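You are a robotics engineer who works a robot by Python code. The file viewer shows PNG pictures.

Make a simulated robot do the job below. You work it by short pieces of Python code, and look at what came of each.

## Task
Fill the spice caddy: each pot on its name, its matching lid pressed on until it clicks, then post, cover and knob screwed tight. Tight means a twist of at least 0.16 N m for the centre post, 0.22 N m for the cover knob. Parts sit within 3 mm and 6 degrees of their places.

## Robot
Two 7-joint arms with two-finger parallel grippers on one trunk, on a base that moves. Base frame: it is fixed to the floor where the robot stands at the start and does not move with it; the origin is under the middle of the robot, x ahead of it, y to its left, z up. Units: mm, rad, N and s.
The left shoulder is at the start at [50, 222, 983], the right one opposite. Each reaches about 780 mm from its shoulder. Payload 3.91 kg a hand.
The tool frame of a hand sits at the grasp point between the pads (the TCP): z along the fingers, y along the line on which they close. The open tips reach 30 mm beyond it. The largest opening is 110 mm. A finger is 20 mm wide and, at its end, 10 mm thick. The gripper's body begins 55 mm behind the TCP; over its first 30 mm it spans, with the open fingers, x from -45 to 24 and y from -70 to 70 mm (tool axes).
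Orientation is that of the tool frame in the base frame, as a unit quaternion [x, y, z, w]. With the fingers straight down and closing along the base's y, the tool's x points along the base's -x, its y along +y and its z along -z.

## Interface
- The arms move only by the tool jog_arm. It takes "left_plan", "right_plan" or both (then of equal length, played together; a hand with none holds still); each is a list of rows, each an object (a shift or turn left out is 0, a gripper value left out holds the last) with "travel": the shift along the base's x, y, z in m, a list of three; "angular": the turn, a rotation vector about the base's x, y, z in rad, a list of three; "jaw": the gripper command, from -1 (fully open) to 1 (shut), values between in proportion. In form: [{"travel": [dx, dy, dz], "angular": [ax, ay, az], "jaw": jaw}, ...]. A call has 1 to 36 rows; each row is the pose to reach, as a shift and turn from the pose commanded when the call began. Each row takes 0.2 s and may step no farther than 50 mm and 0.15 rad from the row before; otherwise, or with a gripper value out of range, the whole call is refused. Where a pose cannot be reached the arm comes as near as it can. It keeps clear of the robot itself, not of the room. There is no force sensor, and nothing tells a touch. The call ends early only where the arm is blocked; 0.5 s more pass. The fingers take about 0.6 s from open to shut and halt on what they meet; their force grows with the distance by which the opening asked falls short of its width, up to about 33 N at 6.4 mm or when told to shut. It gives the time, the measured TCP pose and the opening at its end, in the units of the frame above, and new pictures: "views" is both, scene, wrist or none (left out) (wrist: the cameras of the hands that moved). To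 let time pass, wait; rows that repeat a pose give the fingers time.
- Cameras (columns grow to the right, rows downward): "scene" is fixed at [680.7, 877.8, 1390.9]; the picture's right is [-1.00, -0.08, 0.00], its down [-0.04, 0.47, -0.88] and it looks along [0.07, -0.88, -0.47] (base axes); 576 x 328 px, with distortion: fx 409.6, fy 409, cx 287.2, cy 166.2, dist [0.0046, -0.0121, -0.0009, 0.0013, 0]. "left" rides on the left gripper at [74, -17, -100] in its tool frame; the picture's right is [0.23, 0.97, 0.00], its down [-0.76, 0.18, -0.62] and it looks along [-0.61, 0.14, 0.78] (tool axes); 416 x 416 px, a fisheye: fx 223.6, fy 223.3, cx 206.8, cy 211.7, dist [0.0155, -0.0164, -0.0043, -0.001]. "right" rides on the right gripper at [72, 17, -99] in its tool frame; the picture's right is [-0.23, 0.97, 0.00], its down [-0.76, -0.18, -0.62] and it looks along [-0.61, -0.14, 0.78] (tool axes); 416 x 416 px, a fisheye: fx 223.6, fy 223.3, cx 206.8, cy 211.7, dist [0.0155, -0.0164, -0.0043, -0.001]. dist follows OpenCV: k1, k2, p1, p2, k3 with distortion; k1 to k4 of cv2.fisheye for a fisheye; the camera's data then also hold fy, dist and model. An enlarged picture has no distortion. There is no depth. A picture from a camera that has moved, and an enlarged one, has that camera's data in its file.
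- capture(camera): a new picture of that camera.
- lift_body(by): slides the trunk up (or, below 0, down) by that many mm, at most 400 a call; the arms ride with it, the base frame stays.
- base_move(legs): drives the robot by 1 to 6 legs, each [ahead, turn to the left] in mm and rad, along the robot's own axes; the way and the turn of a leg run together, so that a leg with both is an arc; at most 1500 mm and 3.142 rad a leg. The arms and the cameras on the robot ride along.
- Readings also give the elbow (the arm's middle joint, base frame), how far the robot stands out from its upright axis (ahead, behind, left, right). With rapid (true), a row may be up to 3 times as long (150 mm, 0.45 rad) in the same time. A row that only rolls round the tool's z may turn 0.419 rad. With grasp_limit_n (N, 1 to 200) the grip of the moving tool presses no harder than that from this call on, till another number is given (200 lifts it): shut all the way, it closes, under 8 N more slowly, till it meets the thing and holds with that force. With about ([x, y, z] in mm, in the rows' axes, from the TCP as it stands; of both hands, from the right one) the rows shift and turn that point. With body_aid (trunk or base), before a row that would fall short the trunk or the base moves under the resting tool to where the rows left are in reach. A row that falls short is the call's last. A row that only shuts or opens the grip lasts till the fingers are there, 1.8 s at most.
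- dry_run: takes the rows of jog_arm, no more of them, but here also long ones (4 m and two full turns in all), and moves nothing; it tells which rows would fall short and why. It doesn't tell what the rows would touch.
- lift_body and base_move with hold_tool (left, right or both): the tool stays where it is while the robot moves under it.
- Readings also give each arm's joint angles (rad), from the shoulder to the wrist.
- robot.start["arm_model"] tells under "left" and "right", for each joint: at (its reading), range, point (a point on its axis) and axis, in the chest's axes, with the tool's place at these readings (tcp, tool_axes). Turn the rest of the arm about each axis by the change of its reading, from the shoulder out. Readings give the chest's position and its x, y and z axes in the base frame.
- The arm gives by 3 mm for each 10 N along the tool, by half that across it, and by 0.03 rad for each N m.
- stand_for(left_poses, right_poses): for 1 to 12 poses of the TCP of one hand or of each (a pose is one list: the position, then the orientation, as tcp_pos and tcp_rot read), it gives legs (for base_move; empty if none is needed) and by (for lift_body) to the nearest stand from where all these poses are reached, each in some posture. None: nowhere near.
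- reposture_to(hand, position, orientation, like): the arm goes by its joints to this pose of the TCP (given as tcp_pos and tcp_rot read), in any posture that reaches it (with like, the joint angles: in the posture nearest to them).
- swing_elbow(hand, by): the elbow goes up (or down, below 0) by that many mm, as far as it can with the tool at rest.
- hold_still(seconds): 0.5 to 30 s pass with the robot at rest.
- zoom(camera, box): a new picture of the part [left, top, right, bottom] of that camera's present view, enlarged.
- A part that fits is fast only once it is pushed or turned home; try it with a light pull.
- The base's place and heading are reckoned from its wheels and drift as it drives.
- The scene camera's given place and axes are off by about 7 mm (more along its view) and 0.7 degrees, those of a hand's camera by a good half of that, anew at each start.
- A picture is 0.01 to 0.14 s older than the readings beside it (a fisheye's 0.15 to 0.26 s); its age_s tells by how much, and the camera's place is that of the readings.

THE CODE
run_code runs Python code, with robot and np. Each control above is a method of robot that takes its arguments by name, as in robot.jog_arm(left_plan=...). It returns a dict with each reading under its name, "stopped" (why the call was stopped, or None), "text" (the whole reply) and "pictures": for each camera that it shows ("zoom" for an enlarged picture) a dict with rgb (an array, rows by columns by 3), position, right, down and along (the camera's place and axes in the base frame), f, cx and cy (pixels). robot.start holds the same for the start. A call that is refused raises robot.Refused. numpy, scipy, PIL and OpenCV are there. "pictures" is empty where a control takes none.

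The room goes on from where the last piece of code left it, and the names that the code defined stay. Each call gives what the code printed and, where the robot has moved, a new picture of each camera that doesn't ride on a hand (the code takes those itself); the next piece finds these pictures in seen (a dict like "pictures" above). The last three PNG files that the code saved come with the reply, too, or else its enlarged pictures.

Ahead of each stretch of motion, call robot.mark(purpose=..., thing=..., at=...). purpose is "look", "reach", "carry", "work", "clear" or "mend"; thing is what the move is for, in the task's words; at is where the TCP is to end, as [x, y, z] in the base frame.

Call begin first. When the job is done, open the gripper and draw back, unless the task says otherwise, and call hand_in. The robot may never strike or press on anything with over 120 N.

Request:
begin()

```text
The code runs in /workdir/runs/start0.
time: 0.0
left_tcp_pos: [340.8, 26.3, 1043.2]
left_tcp_rot: [0.0, 1.0, 0.001, 0.0]
left_opening: 110.1
left_joint angles: [2.018, 0.284, -1.241, 1.632, -1.077, 1.962, -1.621]
left_elbow: [313.5, 289.5, 1113.7]
right_tcp_pos: [377.5, -274.0, 1049.0]
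right_tcp_rot: [0.0, 1.0, 0.001, 0.0]
right_opening: 109.8
right_joint angles: [-0.286, 2.395, 0.672, 1.693, -0.761, 1.669, -2.573]
right_elbow: [129.4, -414.2, 1195.4]
trunk travel left (down, up): [-225.0, 257.0]
robot x, y, heading: [-2.2, -1.1, 0.002]
stands out: [424.0, 293.0, 351.0, 490.0]
chest position: [-0.2, -0.1, 982.5]
chest axes: [[1.0, 0.0, 0.0], [0.0, 1.0, 0.0], [0.0, 0.0, 1.0]]
at 0 s; pictures: scene
```

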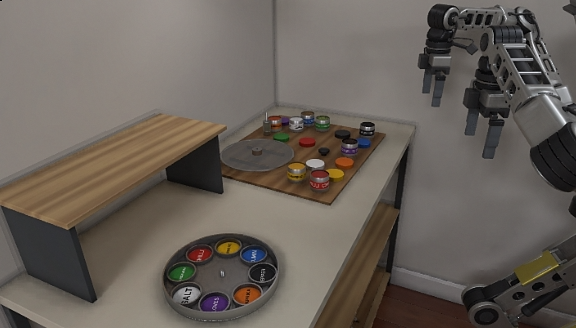

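```python
from PIL import Image
import cv2, json
print(robot.start.keys())
print(robot.start['arm_model'])
print(robot.start['text'])
def save(p,name,scale=1):
    im=Image.fromarray(p['rgb'])
    if scale!=1: im=im.resize((im.width*scale,im.height*scale),Image.LANCZOS)
    im.save(name)
z1=robot.zoom(camera='scene',box=[210,95,400,215])
z2=robot.zoom(camera='scene',box=[150,225,300,328])
print(z1['text'])
for z in (z1,z2):
    print({k:(v if k!='rgb' else v.shape) for k,v in z['pictures']['zoom'].items()})
save(z1['pictures']['zoom'],'a.png');save(z2['pictures']['zoom'],'b.png')
l=robot.capture(camera='left');r=robot.capture(camera='right')
print({k:(v if k!='rgb' else v.shape) for k,v in l['pictures']['left'].items()})
Image.fromarray(np.hstack([l['pictures']['left']['rgb'],r['pictures']['right']['rgb']])).resize((1664,832),Image.LANCZOS).save('c.png')
```

```text
dict_keys(['stopped', 'text', 'time', 'left_tcp_pos', 'left_tcp_rot', 'left_opening', 'left_joint angles', 'left_elbow', 'right_tcp_pos', 'right_tcp_rot', 'right_opening', 'right_joint angles', 'right_elbow', 'trunk travel left (down, up)', 'robot x, y, heading', 'stands out', 'chest position', 'chest axes', 'pictures', 'arm_model'])
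{'left': {'at': [2.01708, 0.28501, -1.24075, 1.63241, -1.07669, 1.96158, -1.62106], 'range': [[-1.15192, 2.96706], [-0.40143, 2.56563], [-2.56563, 2.56563], [0.03491, 2.51327], [-2.86234, 2.86234], [-2.00713, 2.00713], [-3.00197, 3.00197]], 'point': [[50.0, 157.8, 0.0], [50.0, 222.2, 0.0], [127.3, 247.3, 37.0], [309.6, 287.8, 131.4], [331.3, 207.1, 175.3], [340.4, 26.3, 249.9], [340.4, 26.3, 194.9]], 'axis': [[0.0, -1.0, 0.0], [-0.4316, 0.0, 0.902], [-0.8657, -0.2812, -0.4142], [0.4905, -0.3111, -0.814], [-0.0466, 0.9234, -0.3809], [0.9987, 0.0504, 0.0], [0.0, 0.0, 1.0]], 'slides': [False, False, False, False, False, False, False], 'tcp': [340.4, 26.3, 59.9], 'tool_axes': [[-1.0, -0.0002, 0.0], [-0.0002, 1.0, 0.0], [0.0, 0.0, -1.0]]}, 'right': {'at': [-0.28641, 2.39372, 0.6723, 1.69349, -0.76027, 1.66853, -2.57262], 'range': [[-1.15192, 2.96706], [-0.40143, 2.56563], [-2.56563, 2.56563], [0.03491, 2.51327], [-2.86234, 2.86234], [-2.00713, 2.00713], [-3.00197, 3.00197]], 'point': [[50.0, -157.8, 0.0], [50.0, -222.2, 0.0], [68.5, -283.0, 62.8], [129.1, -415.5, 213.0], [212.6, -378.4, 236.4], [376.7, -273.4, 255.6], [376.7, -273.4, 200.6]], 'axis': [[0.0, -1.0, 0.0], [-0.9593, 0.0, 0.2825], [0.2072, -0.68, 0.7033], [-0.447, 0.5737, 0.6864], [0.8383, 0.5363, 0.0977], [-0.539, 0.8423, 0.0007], [-0.0002, 0.0007, -1.0]], 'slides': [False, False, False, False, False, False, False], 'tcp': [376.7, -273.3, 65.6], 'tool_axes': [[-1.0, -0.0003, 0.0002], [-0.0003, 1.0, 0.0007], [-0.0002, 0.0007, -1.0]]}}
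time: 0.0
left_tcp_pos: [340.8, 26.3, 1043.2]
left_tcp_rot: [0.0, 1.0, 0.001, 0.0]
left_opening: 110.1
left_joint angles: [2.018, 0.284, -1.241, 1.632, -1.077, 1.962, -1.621]
left_elbow: [313.5, 289.5, 1113.7]
right_tcp_pos: [377.5, -274.0, 1049.0]
right_tcp_rot: [0.0, 1.0, 0.001, 0.0]
right_opening: 109.8
right_joint angles: [-0.286, 2.395, 0.672, 1.693, -0.761, 1.669, -2.573]
right_elbow: [129.4, -414.2, 1195.4]
trunk travel left (down, up): [-225.0, 257.0]
robot x, y, heading: [-2.2, -1.1, 0.002]
stands out: [424.0, 293.0, 351.0, 490.0]
chest position: [-0.2, -0.1, 982.5]
chest axes: [[1.0, 0.0, 0.0], [0.0, 1.0, 0.0], [0.0, 0.0, 1.0]]
2.72 times; it has an f, cx and cy of its own
{'position': array([ 680.7,  877.8, 1390.9]), 'right': array([-0.9971, -0.0767,  0.    ]), 'down': array([-0.0362,  0.471 , -0.8814]), 'along': array([ 0.0676, -0.8788, -0.4724]), 'f': 1112.6, 'cx': 239.8, 'cy': 193.5, 'age_s': 0.118, 'rgb': (326, 576, 3)}
{'position': array([ 680.7,  877.8, 1390.9]), 'right': array([-0.9971, -0.0767,  0.    ]), 'down': array([-0.0362,  0.471 , -0.8814]), 'along': array([ 0.0676, -0.8788, -0.4724]), 'f': 1293.0, 'cx': 484.8, 'cy': -186.1, 'age_s': 0.118, 'rgb': (326, 576, 3)}
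{'position': array([ 266.2,    7.7, 1143.8]), 'right': array([-0.2273,  0.9738, -0.0012]), 'down': array([0.7615, 0.1785, 0.6232]), 'along': array([ 0.6071,  0.1407, -0.782 ]), 'f': 223.6, 'cx': 206.8, 'cy': 211.7, 'fy': 223.3, 'dist': array([ 0.0155, -0.0164, -0.0043, -0.001 ]), 'model': 'fisheye', 'age_s': 0.247, 'rgb': (416, 416, 3)}
at 0 s; pictures: a.png, b.png, c.png
```

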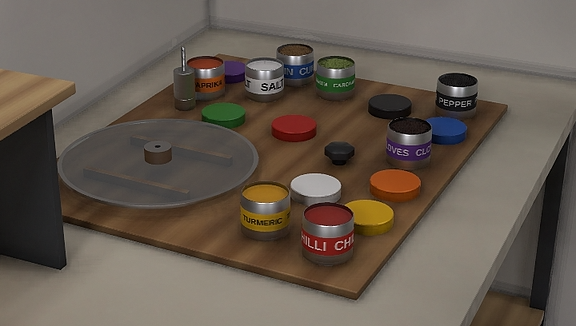

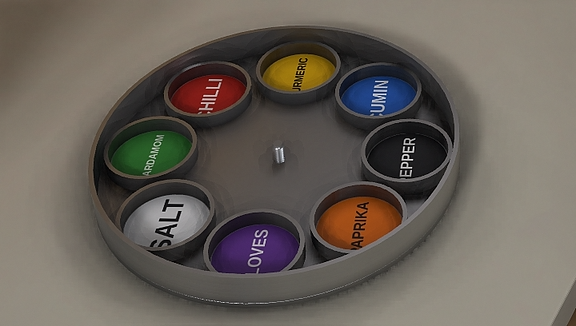

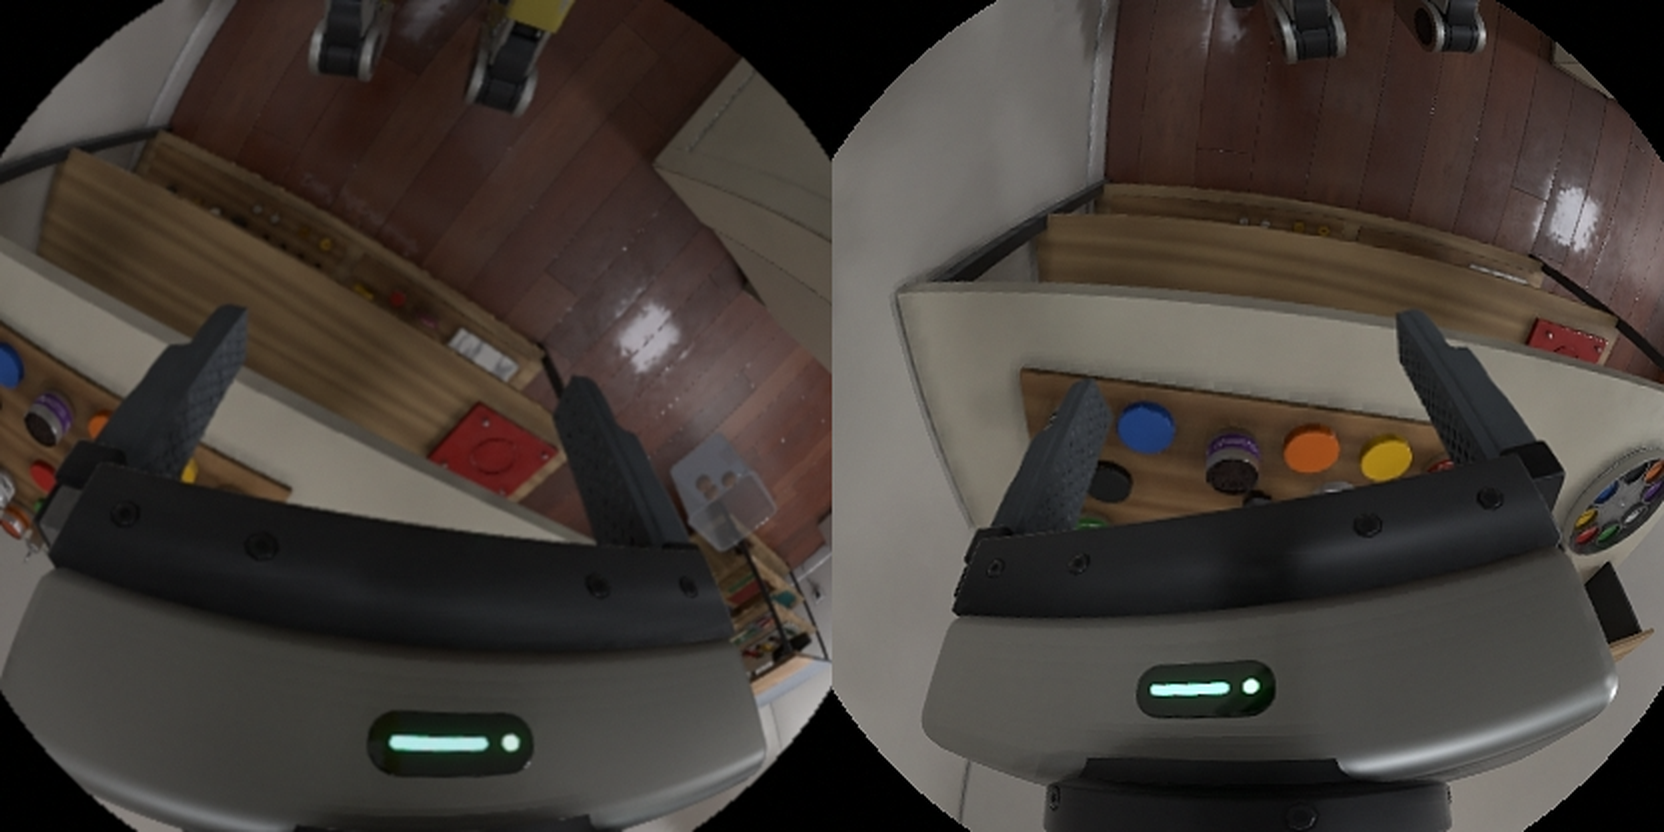

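```python
Z={}
def zm(name,box,cam='scene',scale=2):
    z=robot.zoom(camera=cam,box=box)['pictures']['zoom']; Z[name]=z
    save(z,name+'.png',scale); return z
zm('s1',[250,100,346,154]);zm('s2',[290,112,386,166]);zm('s3',[270,145,366,199])
```

```text
at 0 s; pictures: s1.png, s2.png, s3.png
```

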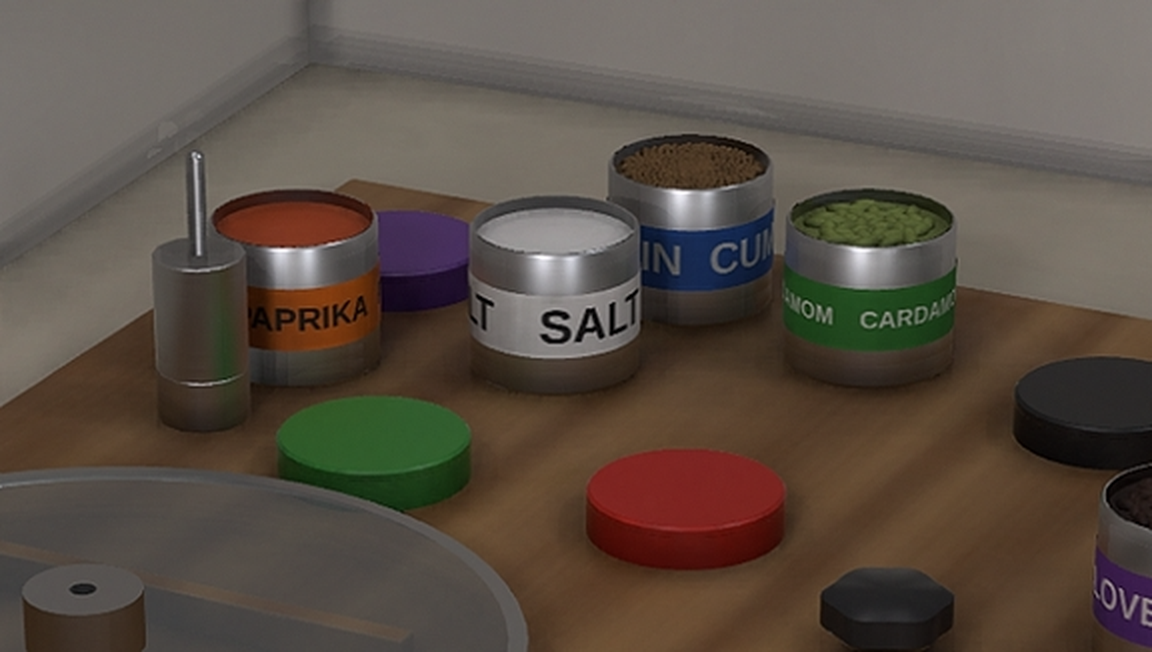

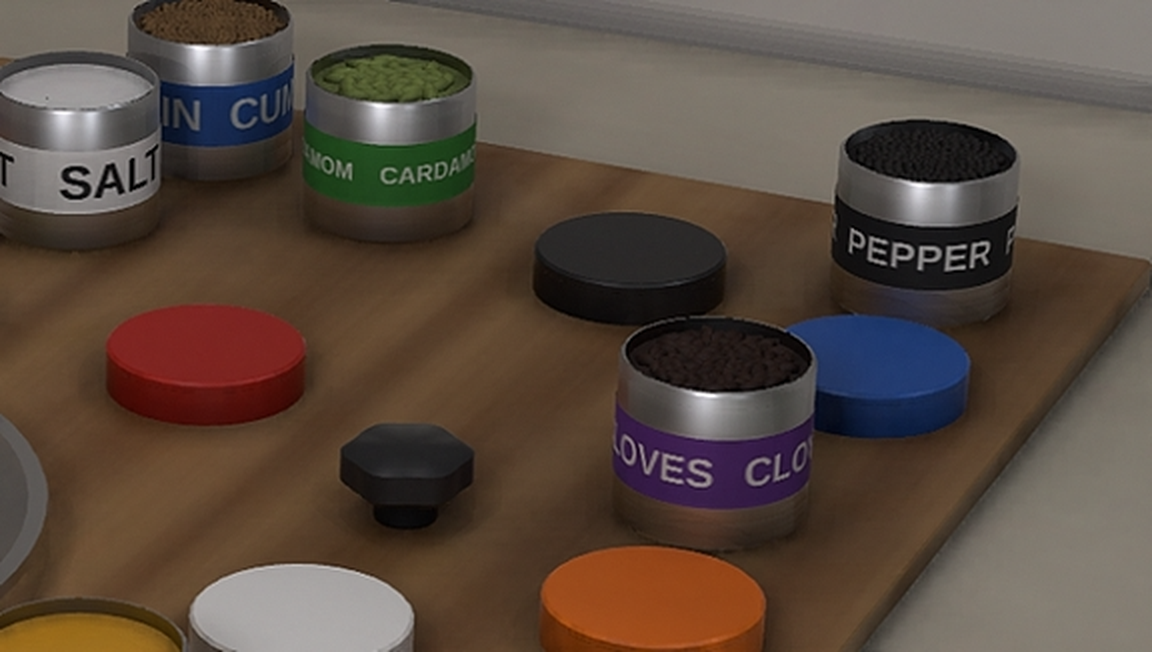

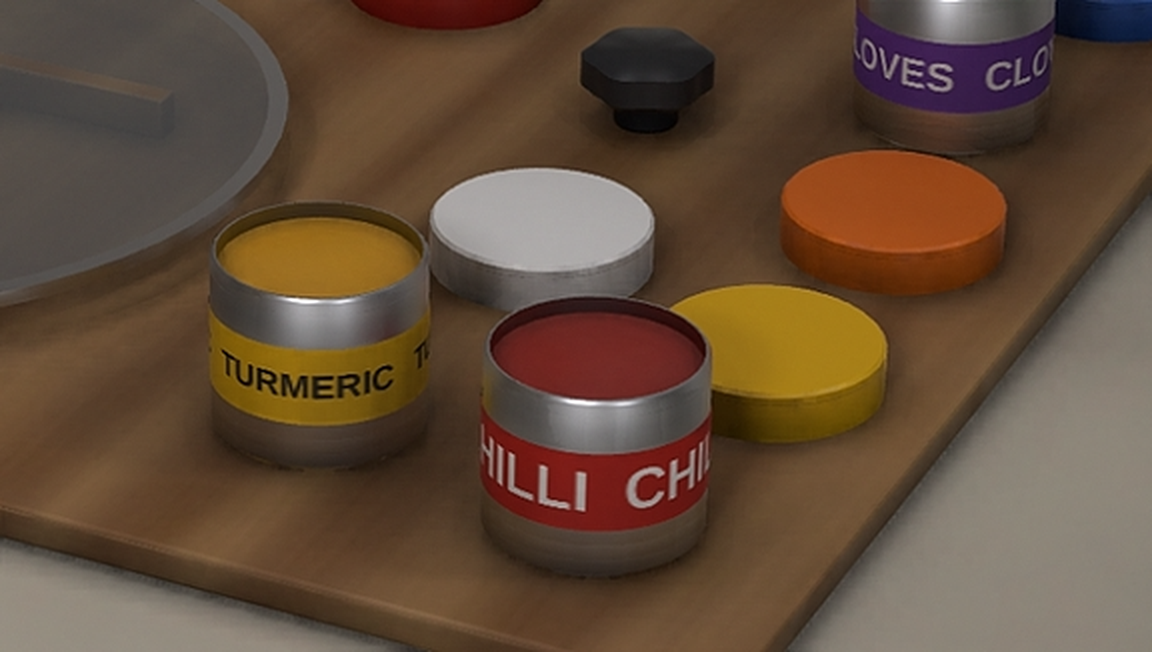

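```python
zm('s4',[210,125,306,179]);zm('s5',[160,228,290,302]);zm('s6',[160,255,290,328])
```

```text
at 0 s; pictures: s4.png, s5.png, s6.png
```

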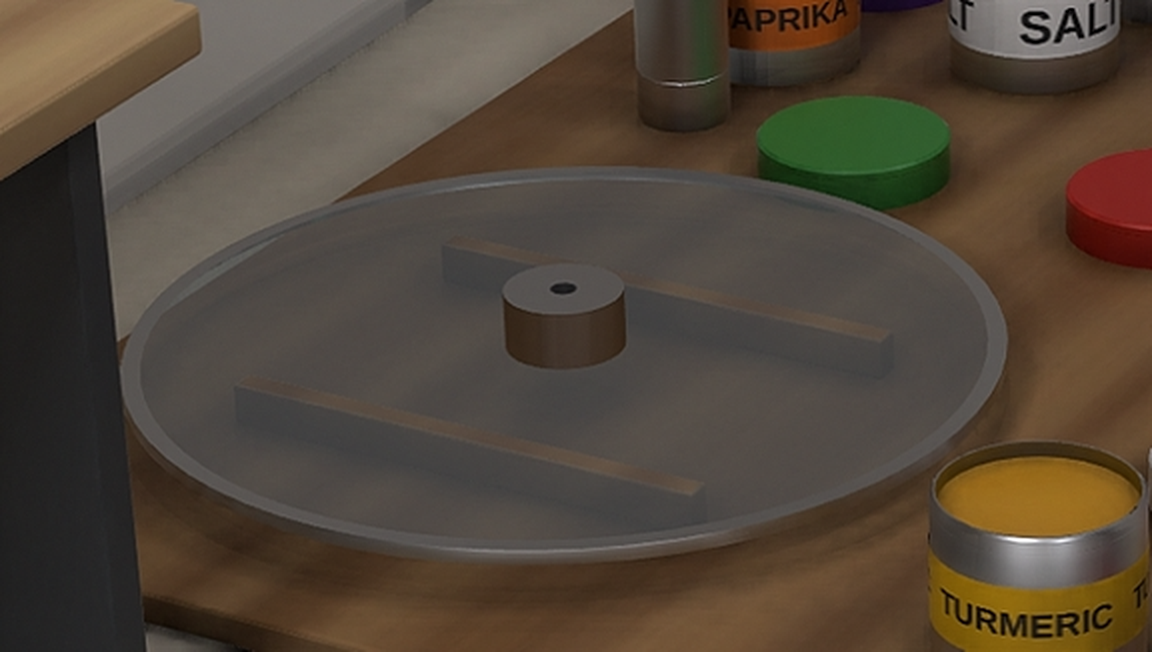

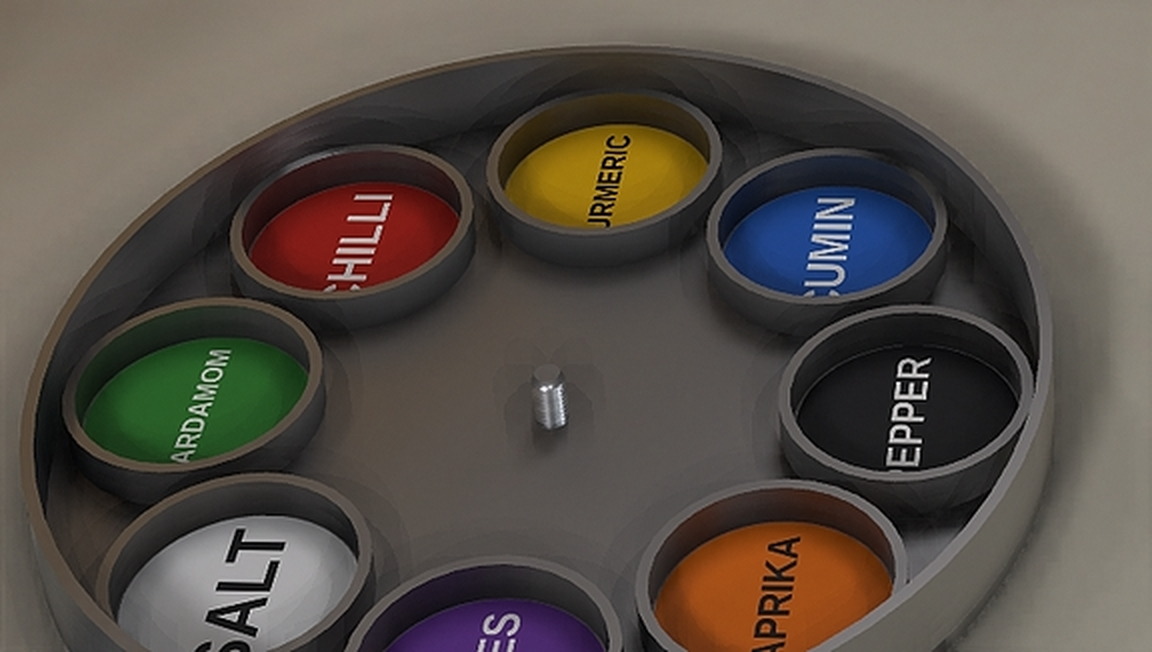

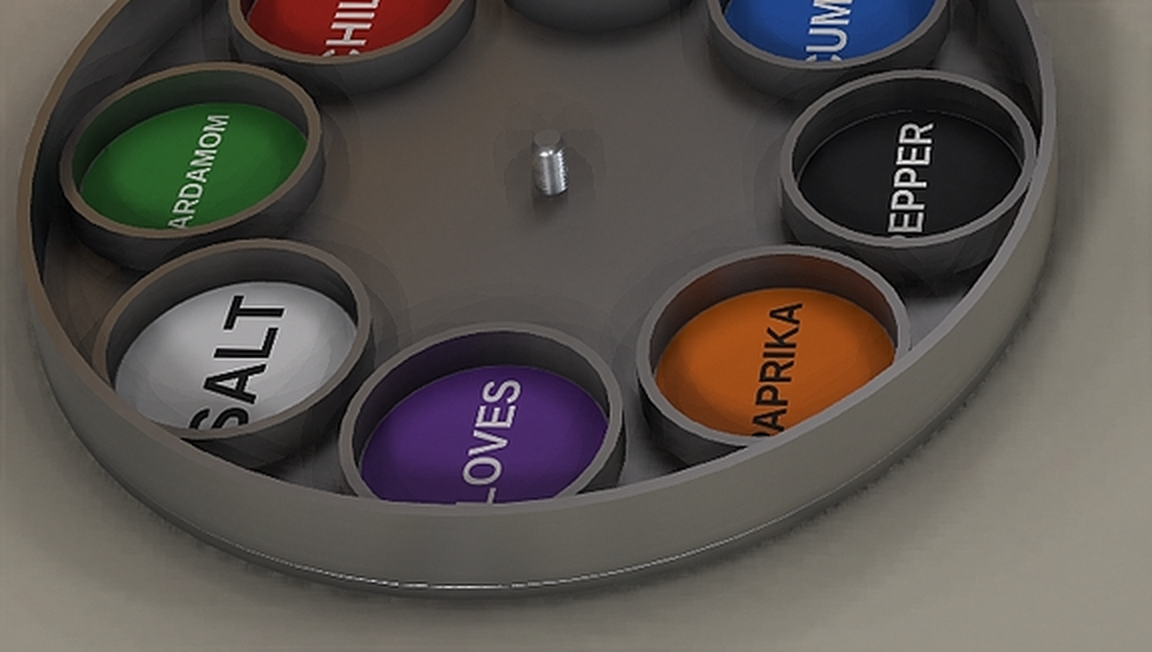

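```python
zm('r1',[110,180,230,260],'right');zm('r2',[210,190,330,270],'right');zm('r3',[355,210,416,290],'right')
for k in ('r1','r2','r3'): print({a:(b if a!='rgb' else b.shape) for a,b in Z[k].items()})
```

```text
{'position': array([ 303.4, -257.3, 1148. ]), 'right': array([0.2275, 0.9738, 0.0019]), 'down': array([ 0.7617, -0.1791,  0.6226]), 'along': array([ 0.6067, -0.1401, -0.7825]), 'f': 724.7, 'cx': 339.4, 'cy': 178.0, 'age_s': 0.212, 'rgb': (416, 416, 3)}
{'position': array([ 303.4, -257.3, 1148. ]), 'right': array([0.2275, 0.9738, 0.0019]), 'down': array([ 0.7617, -0.1791,  0.6226]), 'along': array([ 0.6067, -0.1401, -0.7825]), 'f': 677.3, 'cx': -10.1, 'cy': 143.6, 'age_s': 0.212, 'rgb': (416, 416, 3)}
{'position': array([ 303.4, -257.3, 1148. ]), 'right': array([0.2275, 0.9738, 0.0019]), 'down': array([ 0.7617, -0.1791,  0.6226]), 'along': array([ 0.6067, -0.1401, -0.7825]), 'f': 594.4, 'cx': -462.3, 'cy': 46.5, 'age_s': 0.212, 'rgb': (416, 416, 3)}
at 0 s; pictures: r1.png, r2.png, r3.png
```

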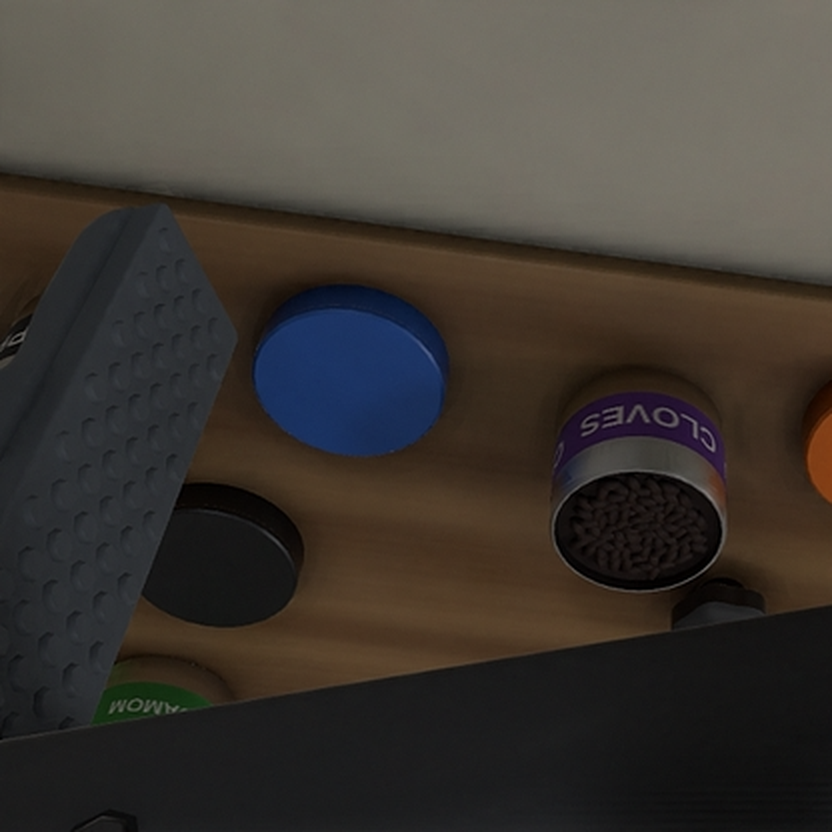

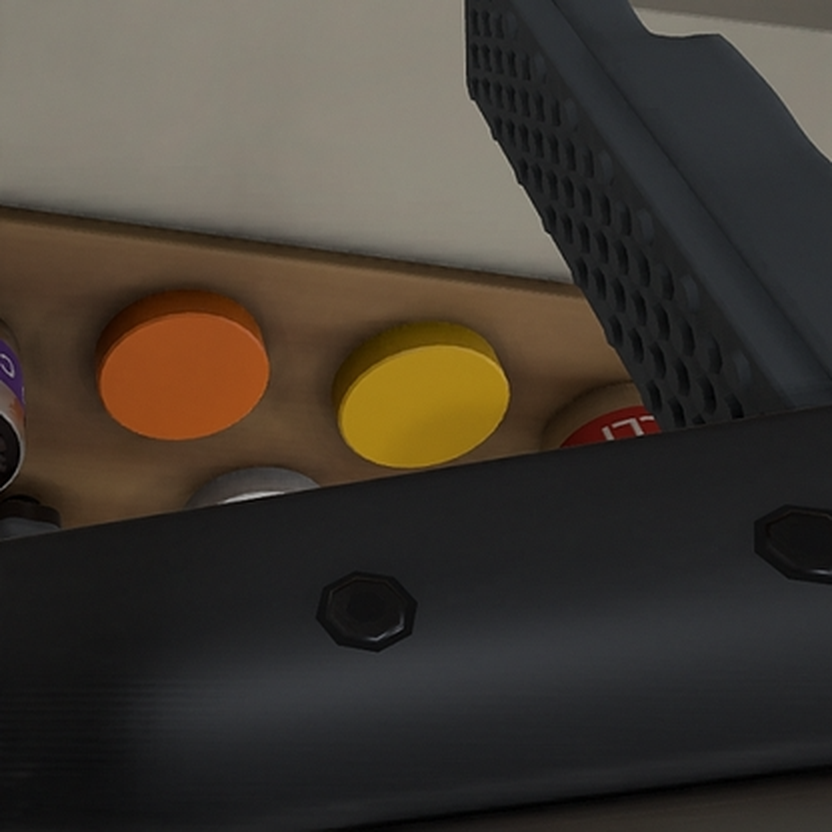

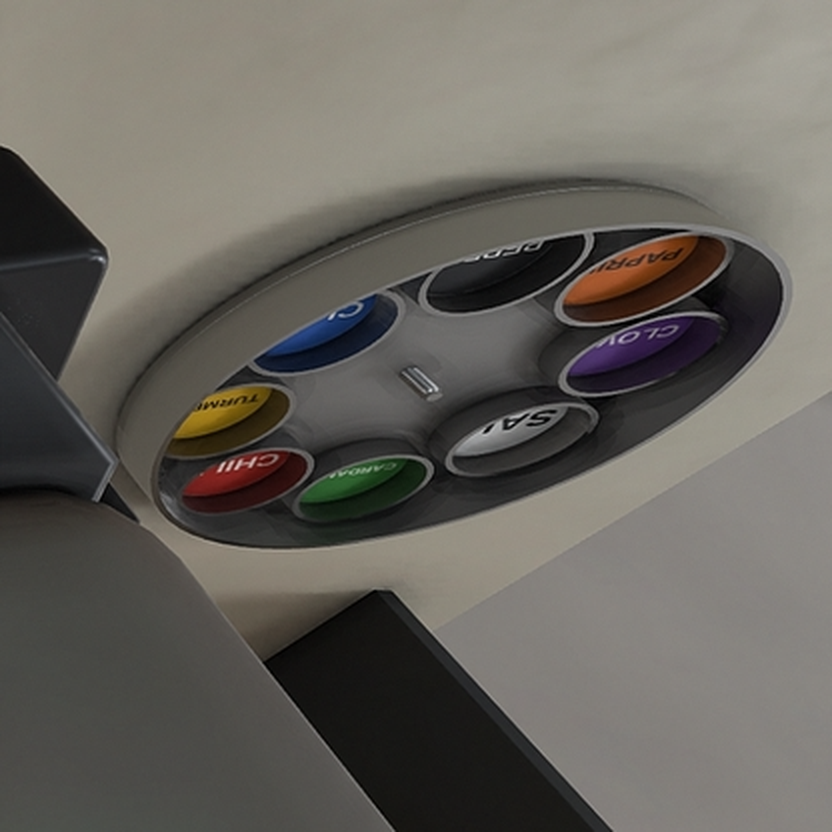

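```python
def ray(p,u,v,s=2):
    # u,v in saved (scaled) picture
    u=(u+0.5)/s-0.5; v=(v+0.5)/s-0.5
    x=(u-p['cx'])/p['f']; y=(v-p['cy'])/p.get('fy',p['f'])
    if p.get('model')=='fisheye':
        q=cv2.fisheye.undistortPoints(np.array([[[x,y]]],float),np.eye(3),np.array(p['dist'],float).reshape(4,1))[0,0]; x,y=q
    elif 'dist' in p and p['dist'] is not None:
        q=cv2.undistortPoints(np.array([[[x,y]]],float),np.eye(3),np.array(p['dist'],float))[0,0]; x,y=q
    d=p['along']+x*p['right']+y*p['down']
    return np.array(p['position'],float),d/np.linalg.norm(d)
def onz(p,u,v,z,s=2):
    o,d=ray(p,u,v,s); return o+d*(z-o[2])/d[2]
def tri(*rs):
    A=np.zeros((3,3));b=np.zeros(3)
    for o,d in rs:
        M=np.eye(3)-np.outer(d,d);A+=M;b+=M@o
    X=np.linalg.solve(A,b)
    return X,[float(np.linalg.norm(np.cross(X-o,d))) for o,d in rs]
np.set_printoptions(precision=1,suppress=True,linewidth=150)
print('blue',tri(ray(Z['s2'],872,357),ray(Z['r1'],349,381)))
print('black',tri(ray(Z['s2'],630,251),ray(Z['r1'],215,565)))
print('cloves',tri(ray(Z['s2'],719,355),ray(Z['r1'],638,529)))
print('orange',tri(ray(Z['s3'],893,202),ray(Z['r2'],184,376)))
print('yellow',tri(ray(Z['s3'],771,342),ray(Z['r2'],423,406)))
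print('stud',tri(ray(Z['s5'],547,372),ray(Z['r3'],434,397)))
```

```text
blue (array([ 531.5, -404.5,  818. ]), [12.764934510909075, 12.764934510909363])
black (array([ 594.5, -473.9,  818.4]), [11.791891648297515, 11.791891648297616])
cloves (array([ 579.4, -330.6,  850. ]), [11.305465741803994, 11.30546574180387])
orange (array([ 598.9, -255.2,  814.8]), [11.614905489916083, 11.614905489916321])
yellow (array([ 631.8, -179.9,  813.9]), [11.32318905020497, 11.323189050204885])
stud (array([870.1, 245.2, 808.2]), [7.730510295432255, 7.7305102954325715])
at 0 s; pictures: none, as the robot has not moved
```

```python
S=robot.capture(camera='scene')['pictures']['scene']; save(S,'S.png',3)
print({a:(b if a!='rgb' else b.shape) for a,b in S.items()})
zt=795
for n,uv in dict(front_far=(414,128),front_near=(308,327),far_back=(276,104),near_back=(0,288),shelfleg_far_front=(223,193),shelfleg_near_front=(95,302),board_nf=(330,205),board_ff=(386,133),shelfleg_far_back=(166,180)).items():
    print(n,onz(S,*uv,zt,1))
for n,(k,u,v,z) in dict(paprika=('s1',295,218,850),salt=('s1',555,225,850),cumin=('s1',692,162,850),cardamom=('s1',871,217,850),pepper=('s2',932,150,850),cloves=('s2',719,355,850),turmeric=('s3',320,250,850),chilli=('s3',597,349,850),
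  Lpurple=('s1',400,240,816),Lgreen=('s1',374,435,816),Lred=('s1',686,490,816),Lblack=('s2',630,251,816),Lblue=('s2',872,357,816),Lwhite=('s3',542,218,816),Lorange=('s3',893,202,816),Lyellow=('s3',771,342,816),
  knob=('s2',406,446,825),post=('s1',204,412,802),cover=('s4',563,288,835),stud=('s5',547,372,808)).items():
    print(n,onz(Z[k],u,v,z))
```

```text
{'position': array([ 680.7,  877.8, 1390.9]), 'right': array([-1. , -0.1,  0. ]), 'down': array([-0. ,  0.5, -0.9]), 'along': array([ 0.1, -0.9, -0.5]), 'f': 409.6, 'cx': 287.2, 'cy': 166.2, 'fy': 409.0, 'dist': array([ 0., -0., -0.,  0.,  0.]), 'model': 'radial', 'age_s': 0.118, 'rgb': (328, 576, 3)}
front_far [ 318.6 -567.2  795. ]
front_near [682.8 370.4 795. ]
far_back [ 857.5 -792.   795. ]
near_back [1295.2  324.5  795. ]
shelfleg_far_front [929.8 -61.7 795. ]
shelfleg_near_front [1088.9  344.   795. ]
board_nf [637.9 -24.7 795. ]
board_ff [ 428.6 -512.4  795. ]
shelfleg_far_back [1109.8 -119.   795. ]
paprika [ 831.3 -490.2  850. ]
salt [ 753.6 -490.5  850. ]
cumin [ 714.7 -546.   850. ]
cardamom [ 659.9 -504.2  850. ]
pepper [ 504.9 -455.5  850. ]
cloves [ 574.1 -309.   850. ]
turmeric [ 732.1 -133.9  850. ]
chilli [667.3 -91.5 850. ]
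Lpurple [ 806.  -560.1  816. ]
Lgreen [ 800.7 -409.8  816. ]
Lred [ 710.1 -378.8  816. ]
Lblack [ 589.1 -454.6  816. ]
Lblue [ 524.9 -385.5  816. ]
Lwhite [ 680.7 -218.9  816. ]
Lorange [ 592.4 -234.4  816. ]
Lyellow [ 624.9 -159.1  816. ]
knob [ 654.9 -299.7  825. ]
post [ 855.4 -454.   802. ]
cover [ 863.5 -264.   835. ]
stud [863.3 252.9 808. ]
at 0 s; pictures: S.png
```

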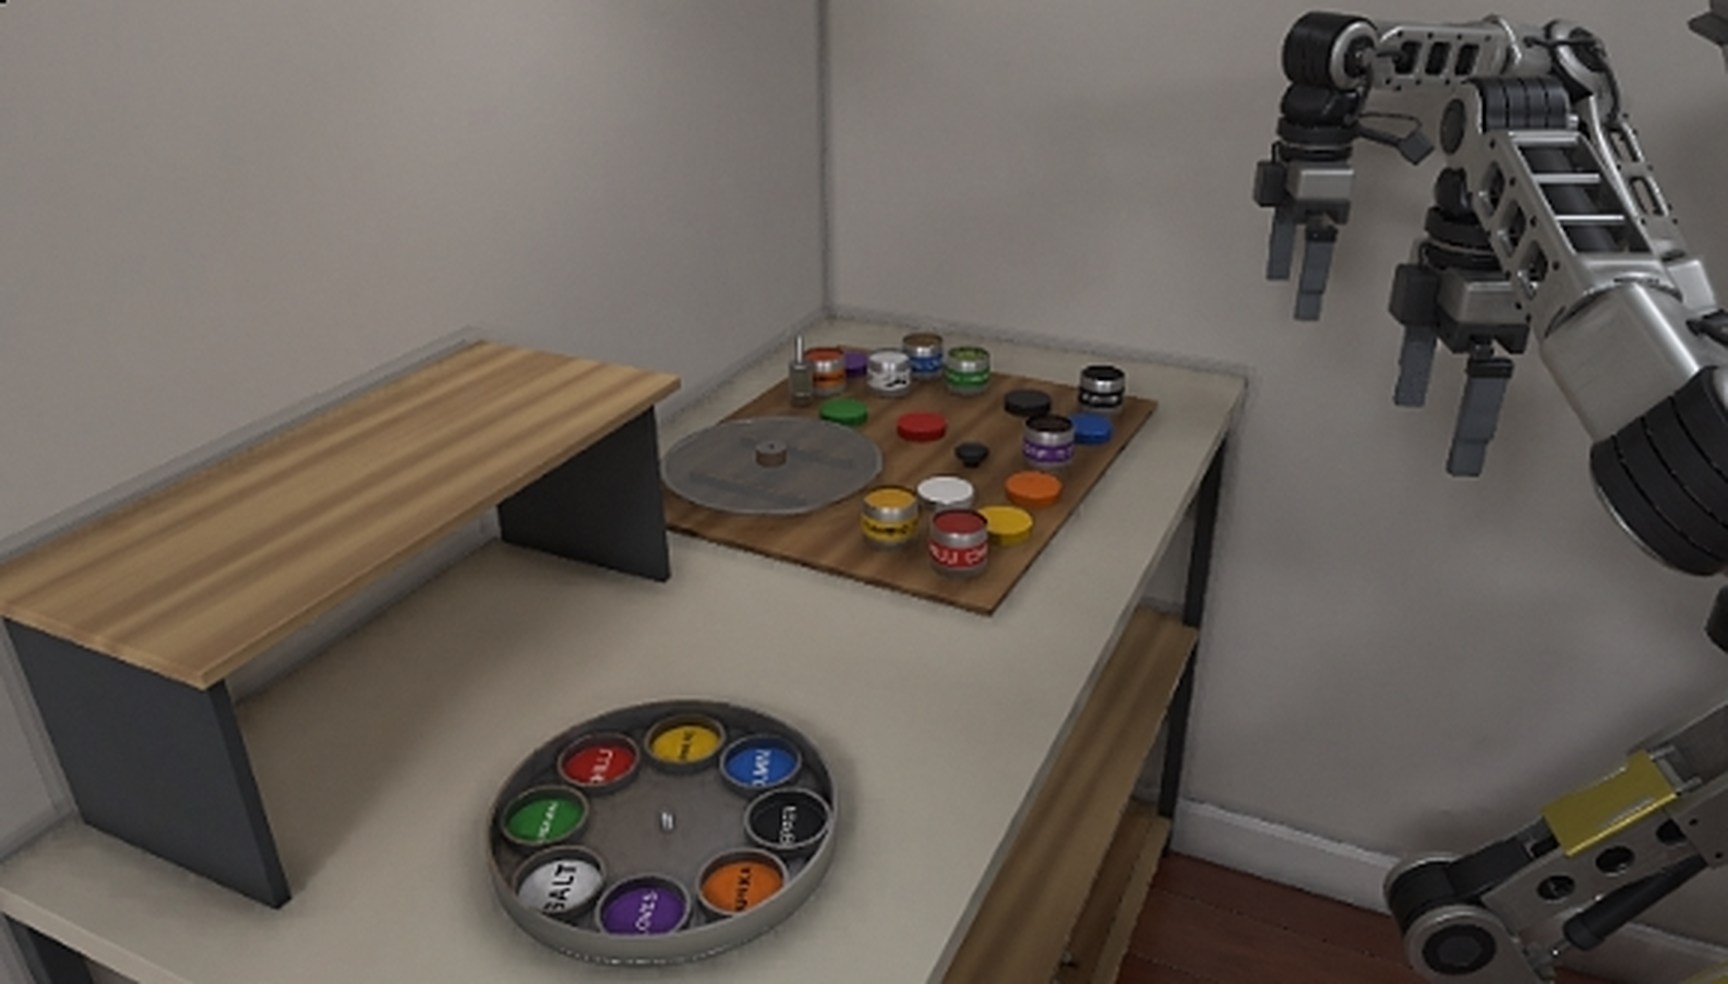

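```python
L0=robot.capture(camera='left')['pictures']['left'];R0=robot.capture(camera='right')['pictures']['right']
print('knee R',tri(ray(L0,345,55),ray(R0,1308-832,42)))
print('knee L',tri(ray(L0,500,88),ray(R0,1452-832,35)))
print('knee L scene',tri(ray(L0,500,88),ray(S,1440,930,3)))
zm('k1',[130,0,300,90],'left');zm('k2',[200,0,350,70],'right');zm('k3',[400,200,576,328],'scene')
```

```text
knee R (array([ 175.6, -127.1,  364.1]), [5.507509726501357, 5.507509726501325])
knee L (array([174.8, 125.1, 368.8]), [4.405162308345454, 4.40516230834544])
knee L scene (array([217.5,  86.7, 561.3]), [24.656816092067757, 24.656816092067785])
at 0 s; pictures: k1.png, k2.png, k3.png
```

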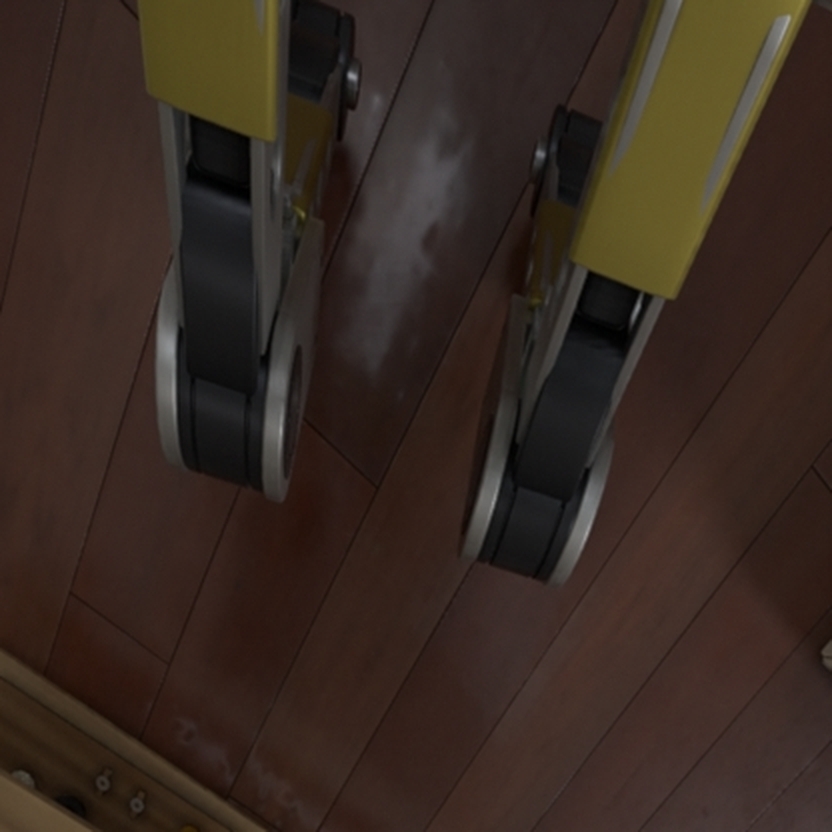

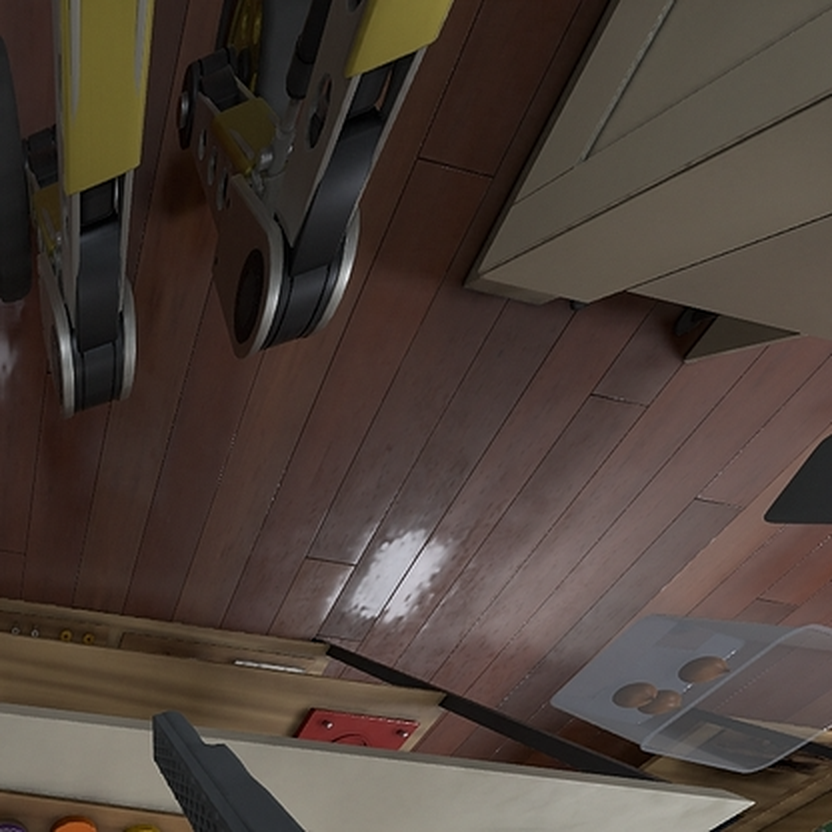

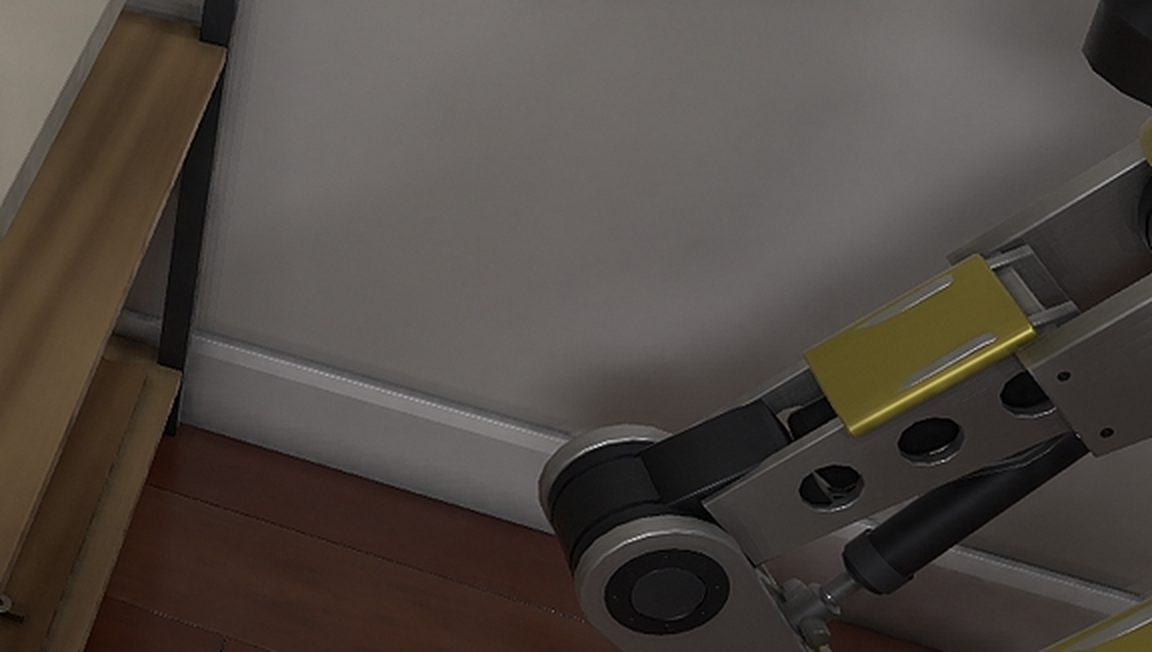

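```python
import time
from scipy.spatial.transform import Rotation as Ro
from scipy.optimize import least_squares
def qdown(yaw,tilt=0):
    # yaw: turn about base z from the standard straight-down pose; tilt: about the closing axis, fingers lean toward tool -x
    return (Ro.from_euler('z',yaw)*Ro.from_euler('y',-tilt)*Ro.from_quat([0,1,0,0]))
def pose(p,yaw,tilt=0): return [float(v) for v in p]+[float(v) for v in qdown(yaw,tilt).as_quat()]
P=[pose((810,-575,835),-0.5),pose((835,-505,850),-0.5),pose((510,-470,850),-0.8),pose((670,-105,850),0),pose((900,330,860),0.5),pose((950,240,860),0)]
for kw in (dict(right_poses=P),dict(left_poses=P),dict(right_poses=P[:4]),dict(right_poses=P[4:]),dict(right_poses=P[:2],left_poses=P[4:])):
    try: print(robot.stand_for(**kw)['text'])
    except Exception as e: print('ERR',e)
print('cabinet corner',onz(Z['k2'],465,288,0), onz(Z['k2'],685,362,0),onz(Z['k2'],610,0,0))
print('table leg near foot',onz(Z['k2'],315,640,0))
print('table leg far foot',onz(Z['k3'],170,434,0))
```

```text
legs: None
by: None
legs: None
by: None
legs: [[0.0, -0.983], [270.4, 0.0], [0.0, 2.03]]
by: 0.0
legs: [[0.0, 0.644], [375.0, 0.0], [0.0, 0.403]]
by: 0.0
legs: None
by: None
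cabinet corner [176.8 620.    0. ] [ 377.9 1089.7    0. ] [-61.3 700.    0. ]
table leg near foot [770.6 501.6   0. ]
table leg far foot [ 321.5 -573.2    0. ]
at 0 s; pictures: scene
```

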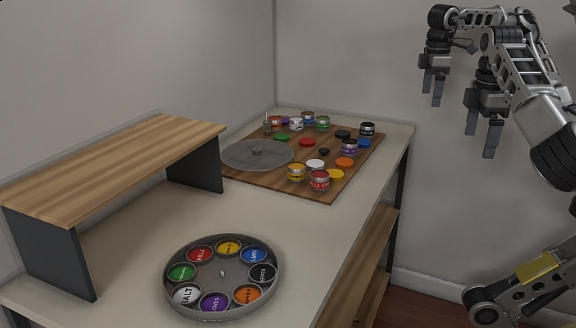

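```python
zm('g1',[400,60,496,114]);zm('g2',[440,112,536,166]);zm('g3',[350,105,446,159])
```

```text
at 0 s; pictures: g1.png, g2.png, g3.png
```

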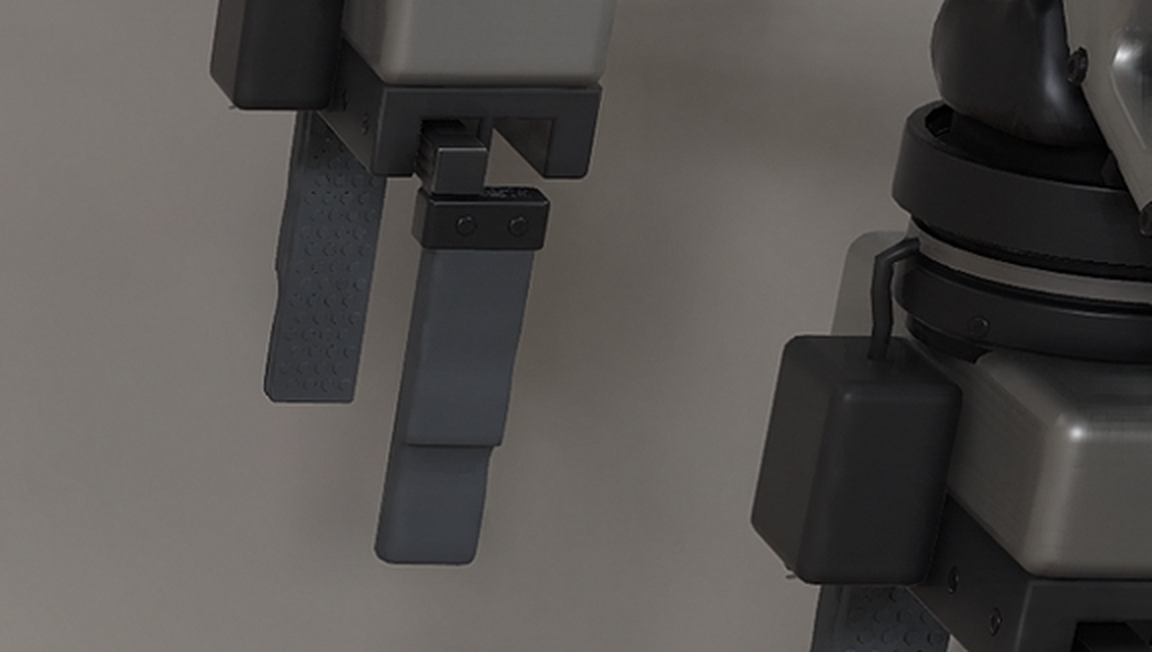

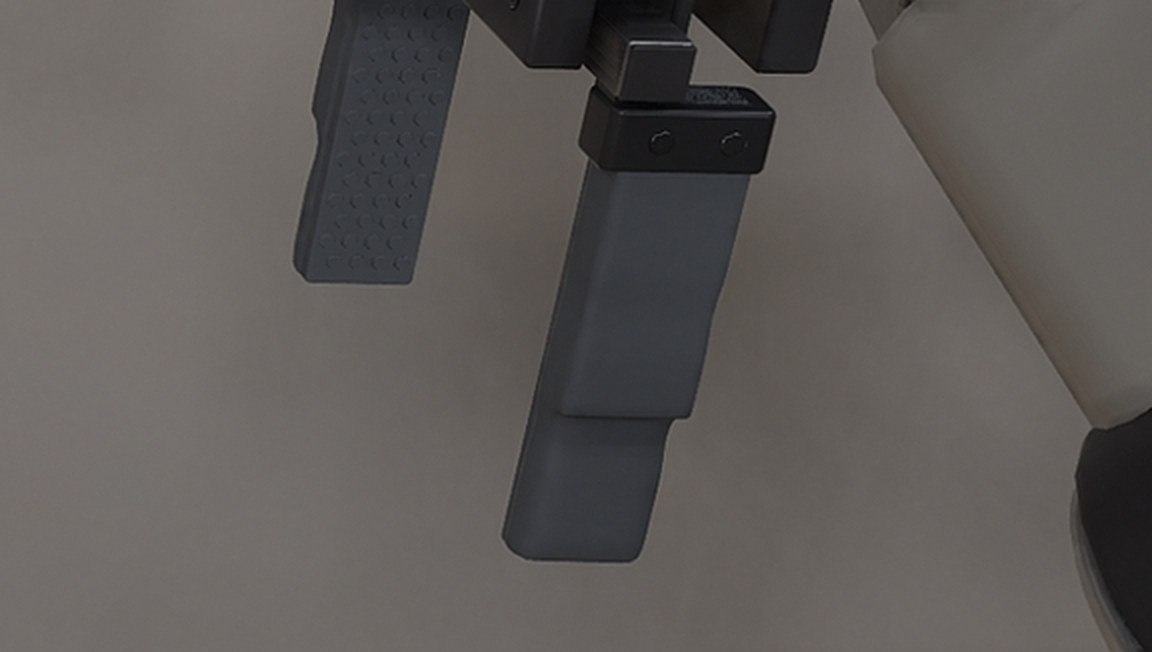

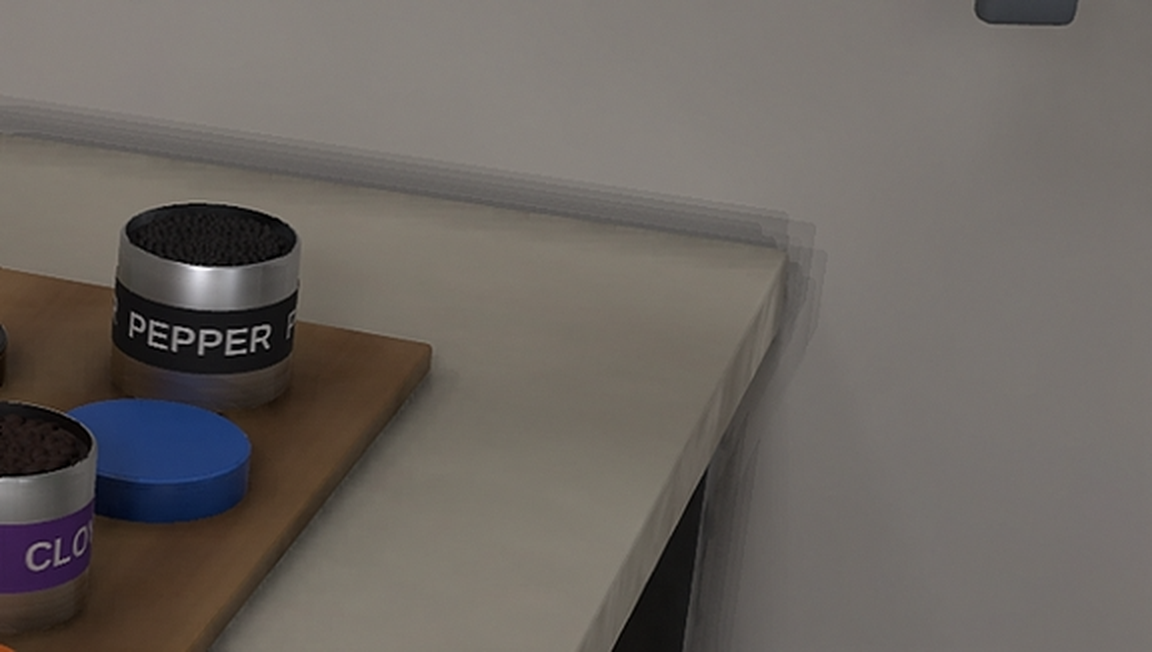

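```python
zm('g4',[20,120,130,230],'right');zm('g5',[0,160,160,280],'left');zm('g6',[160,100,256,200],'scene')
```

```text
at 0 s; pictures: g4.png, g5.png, g6.png
```

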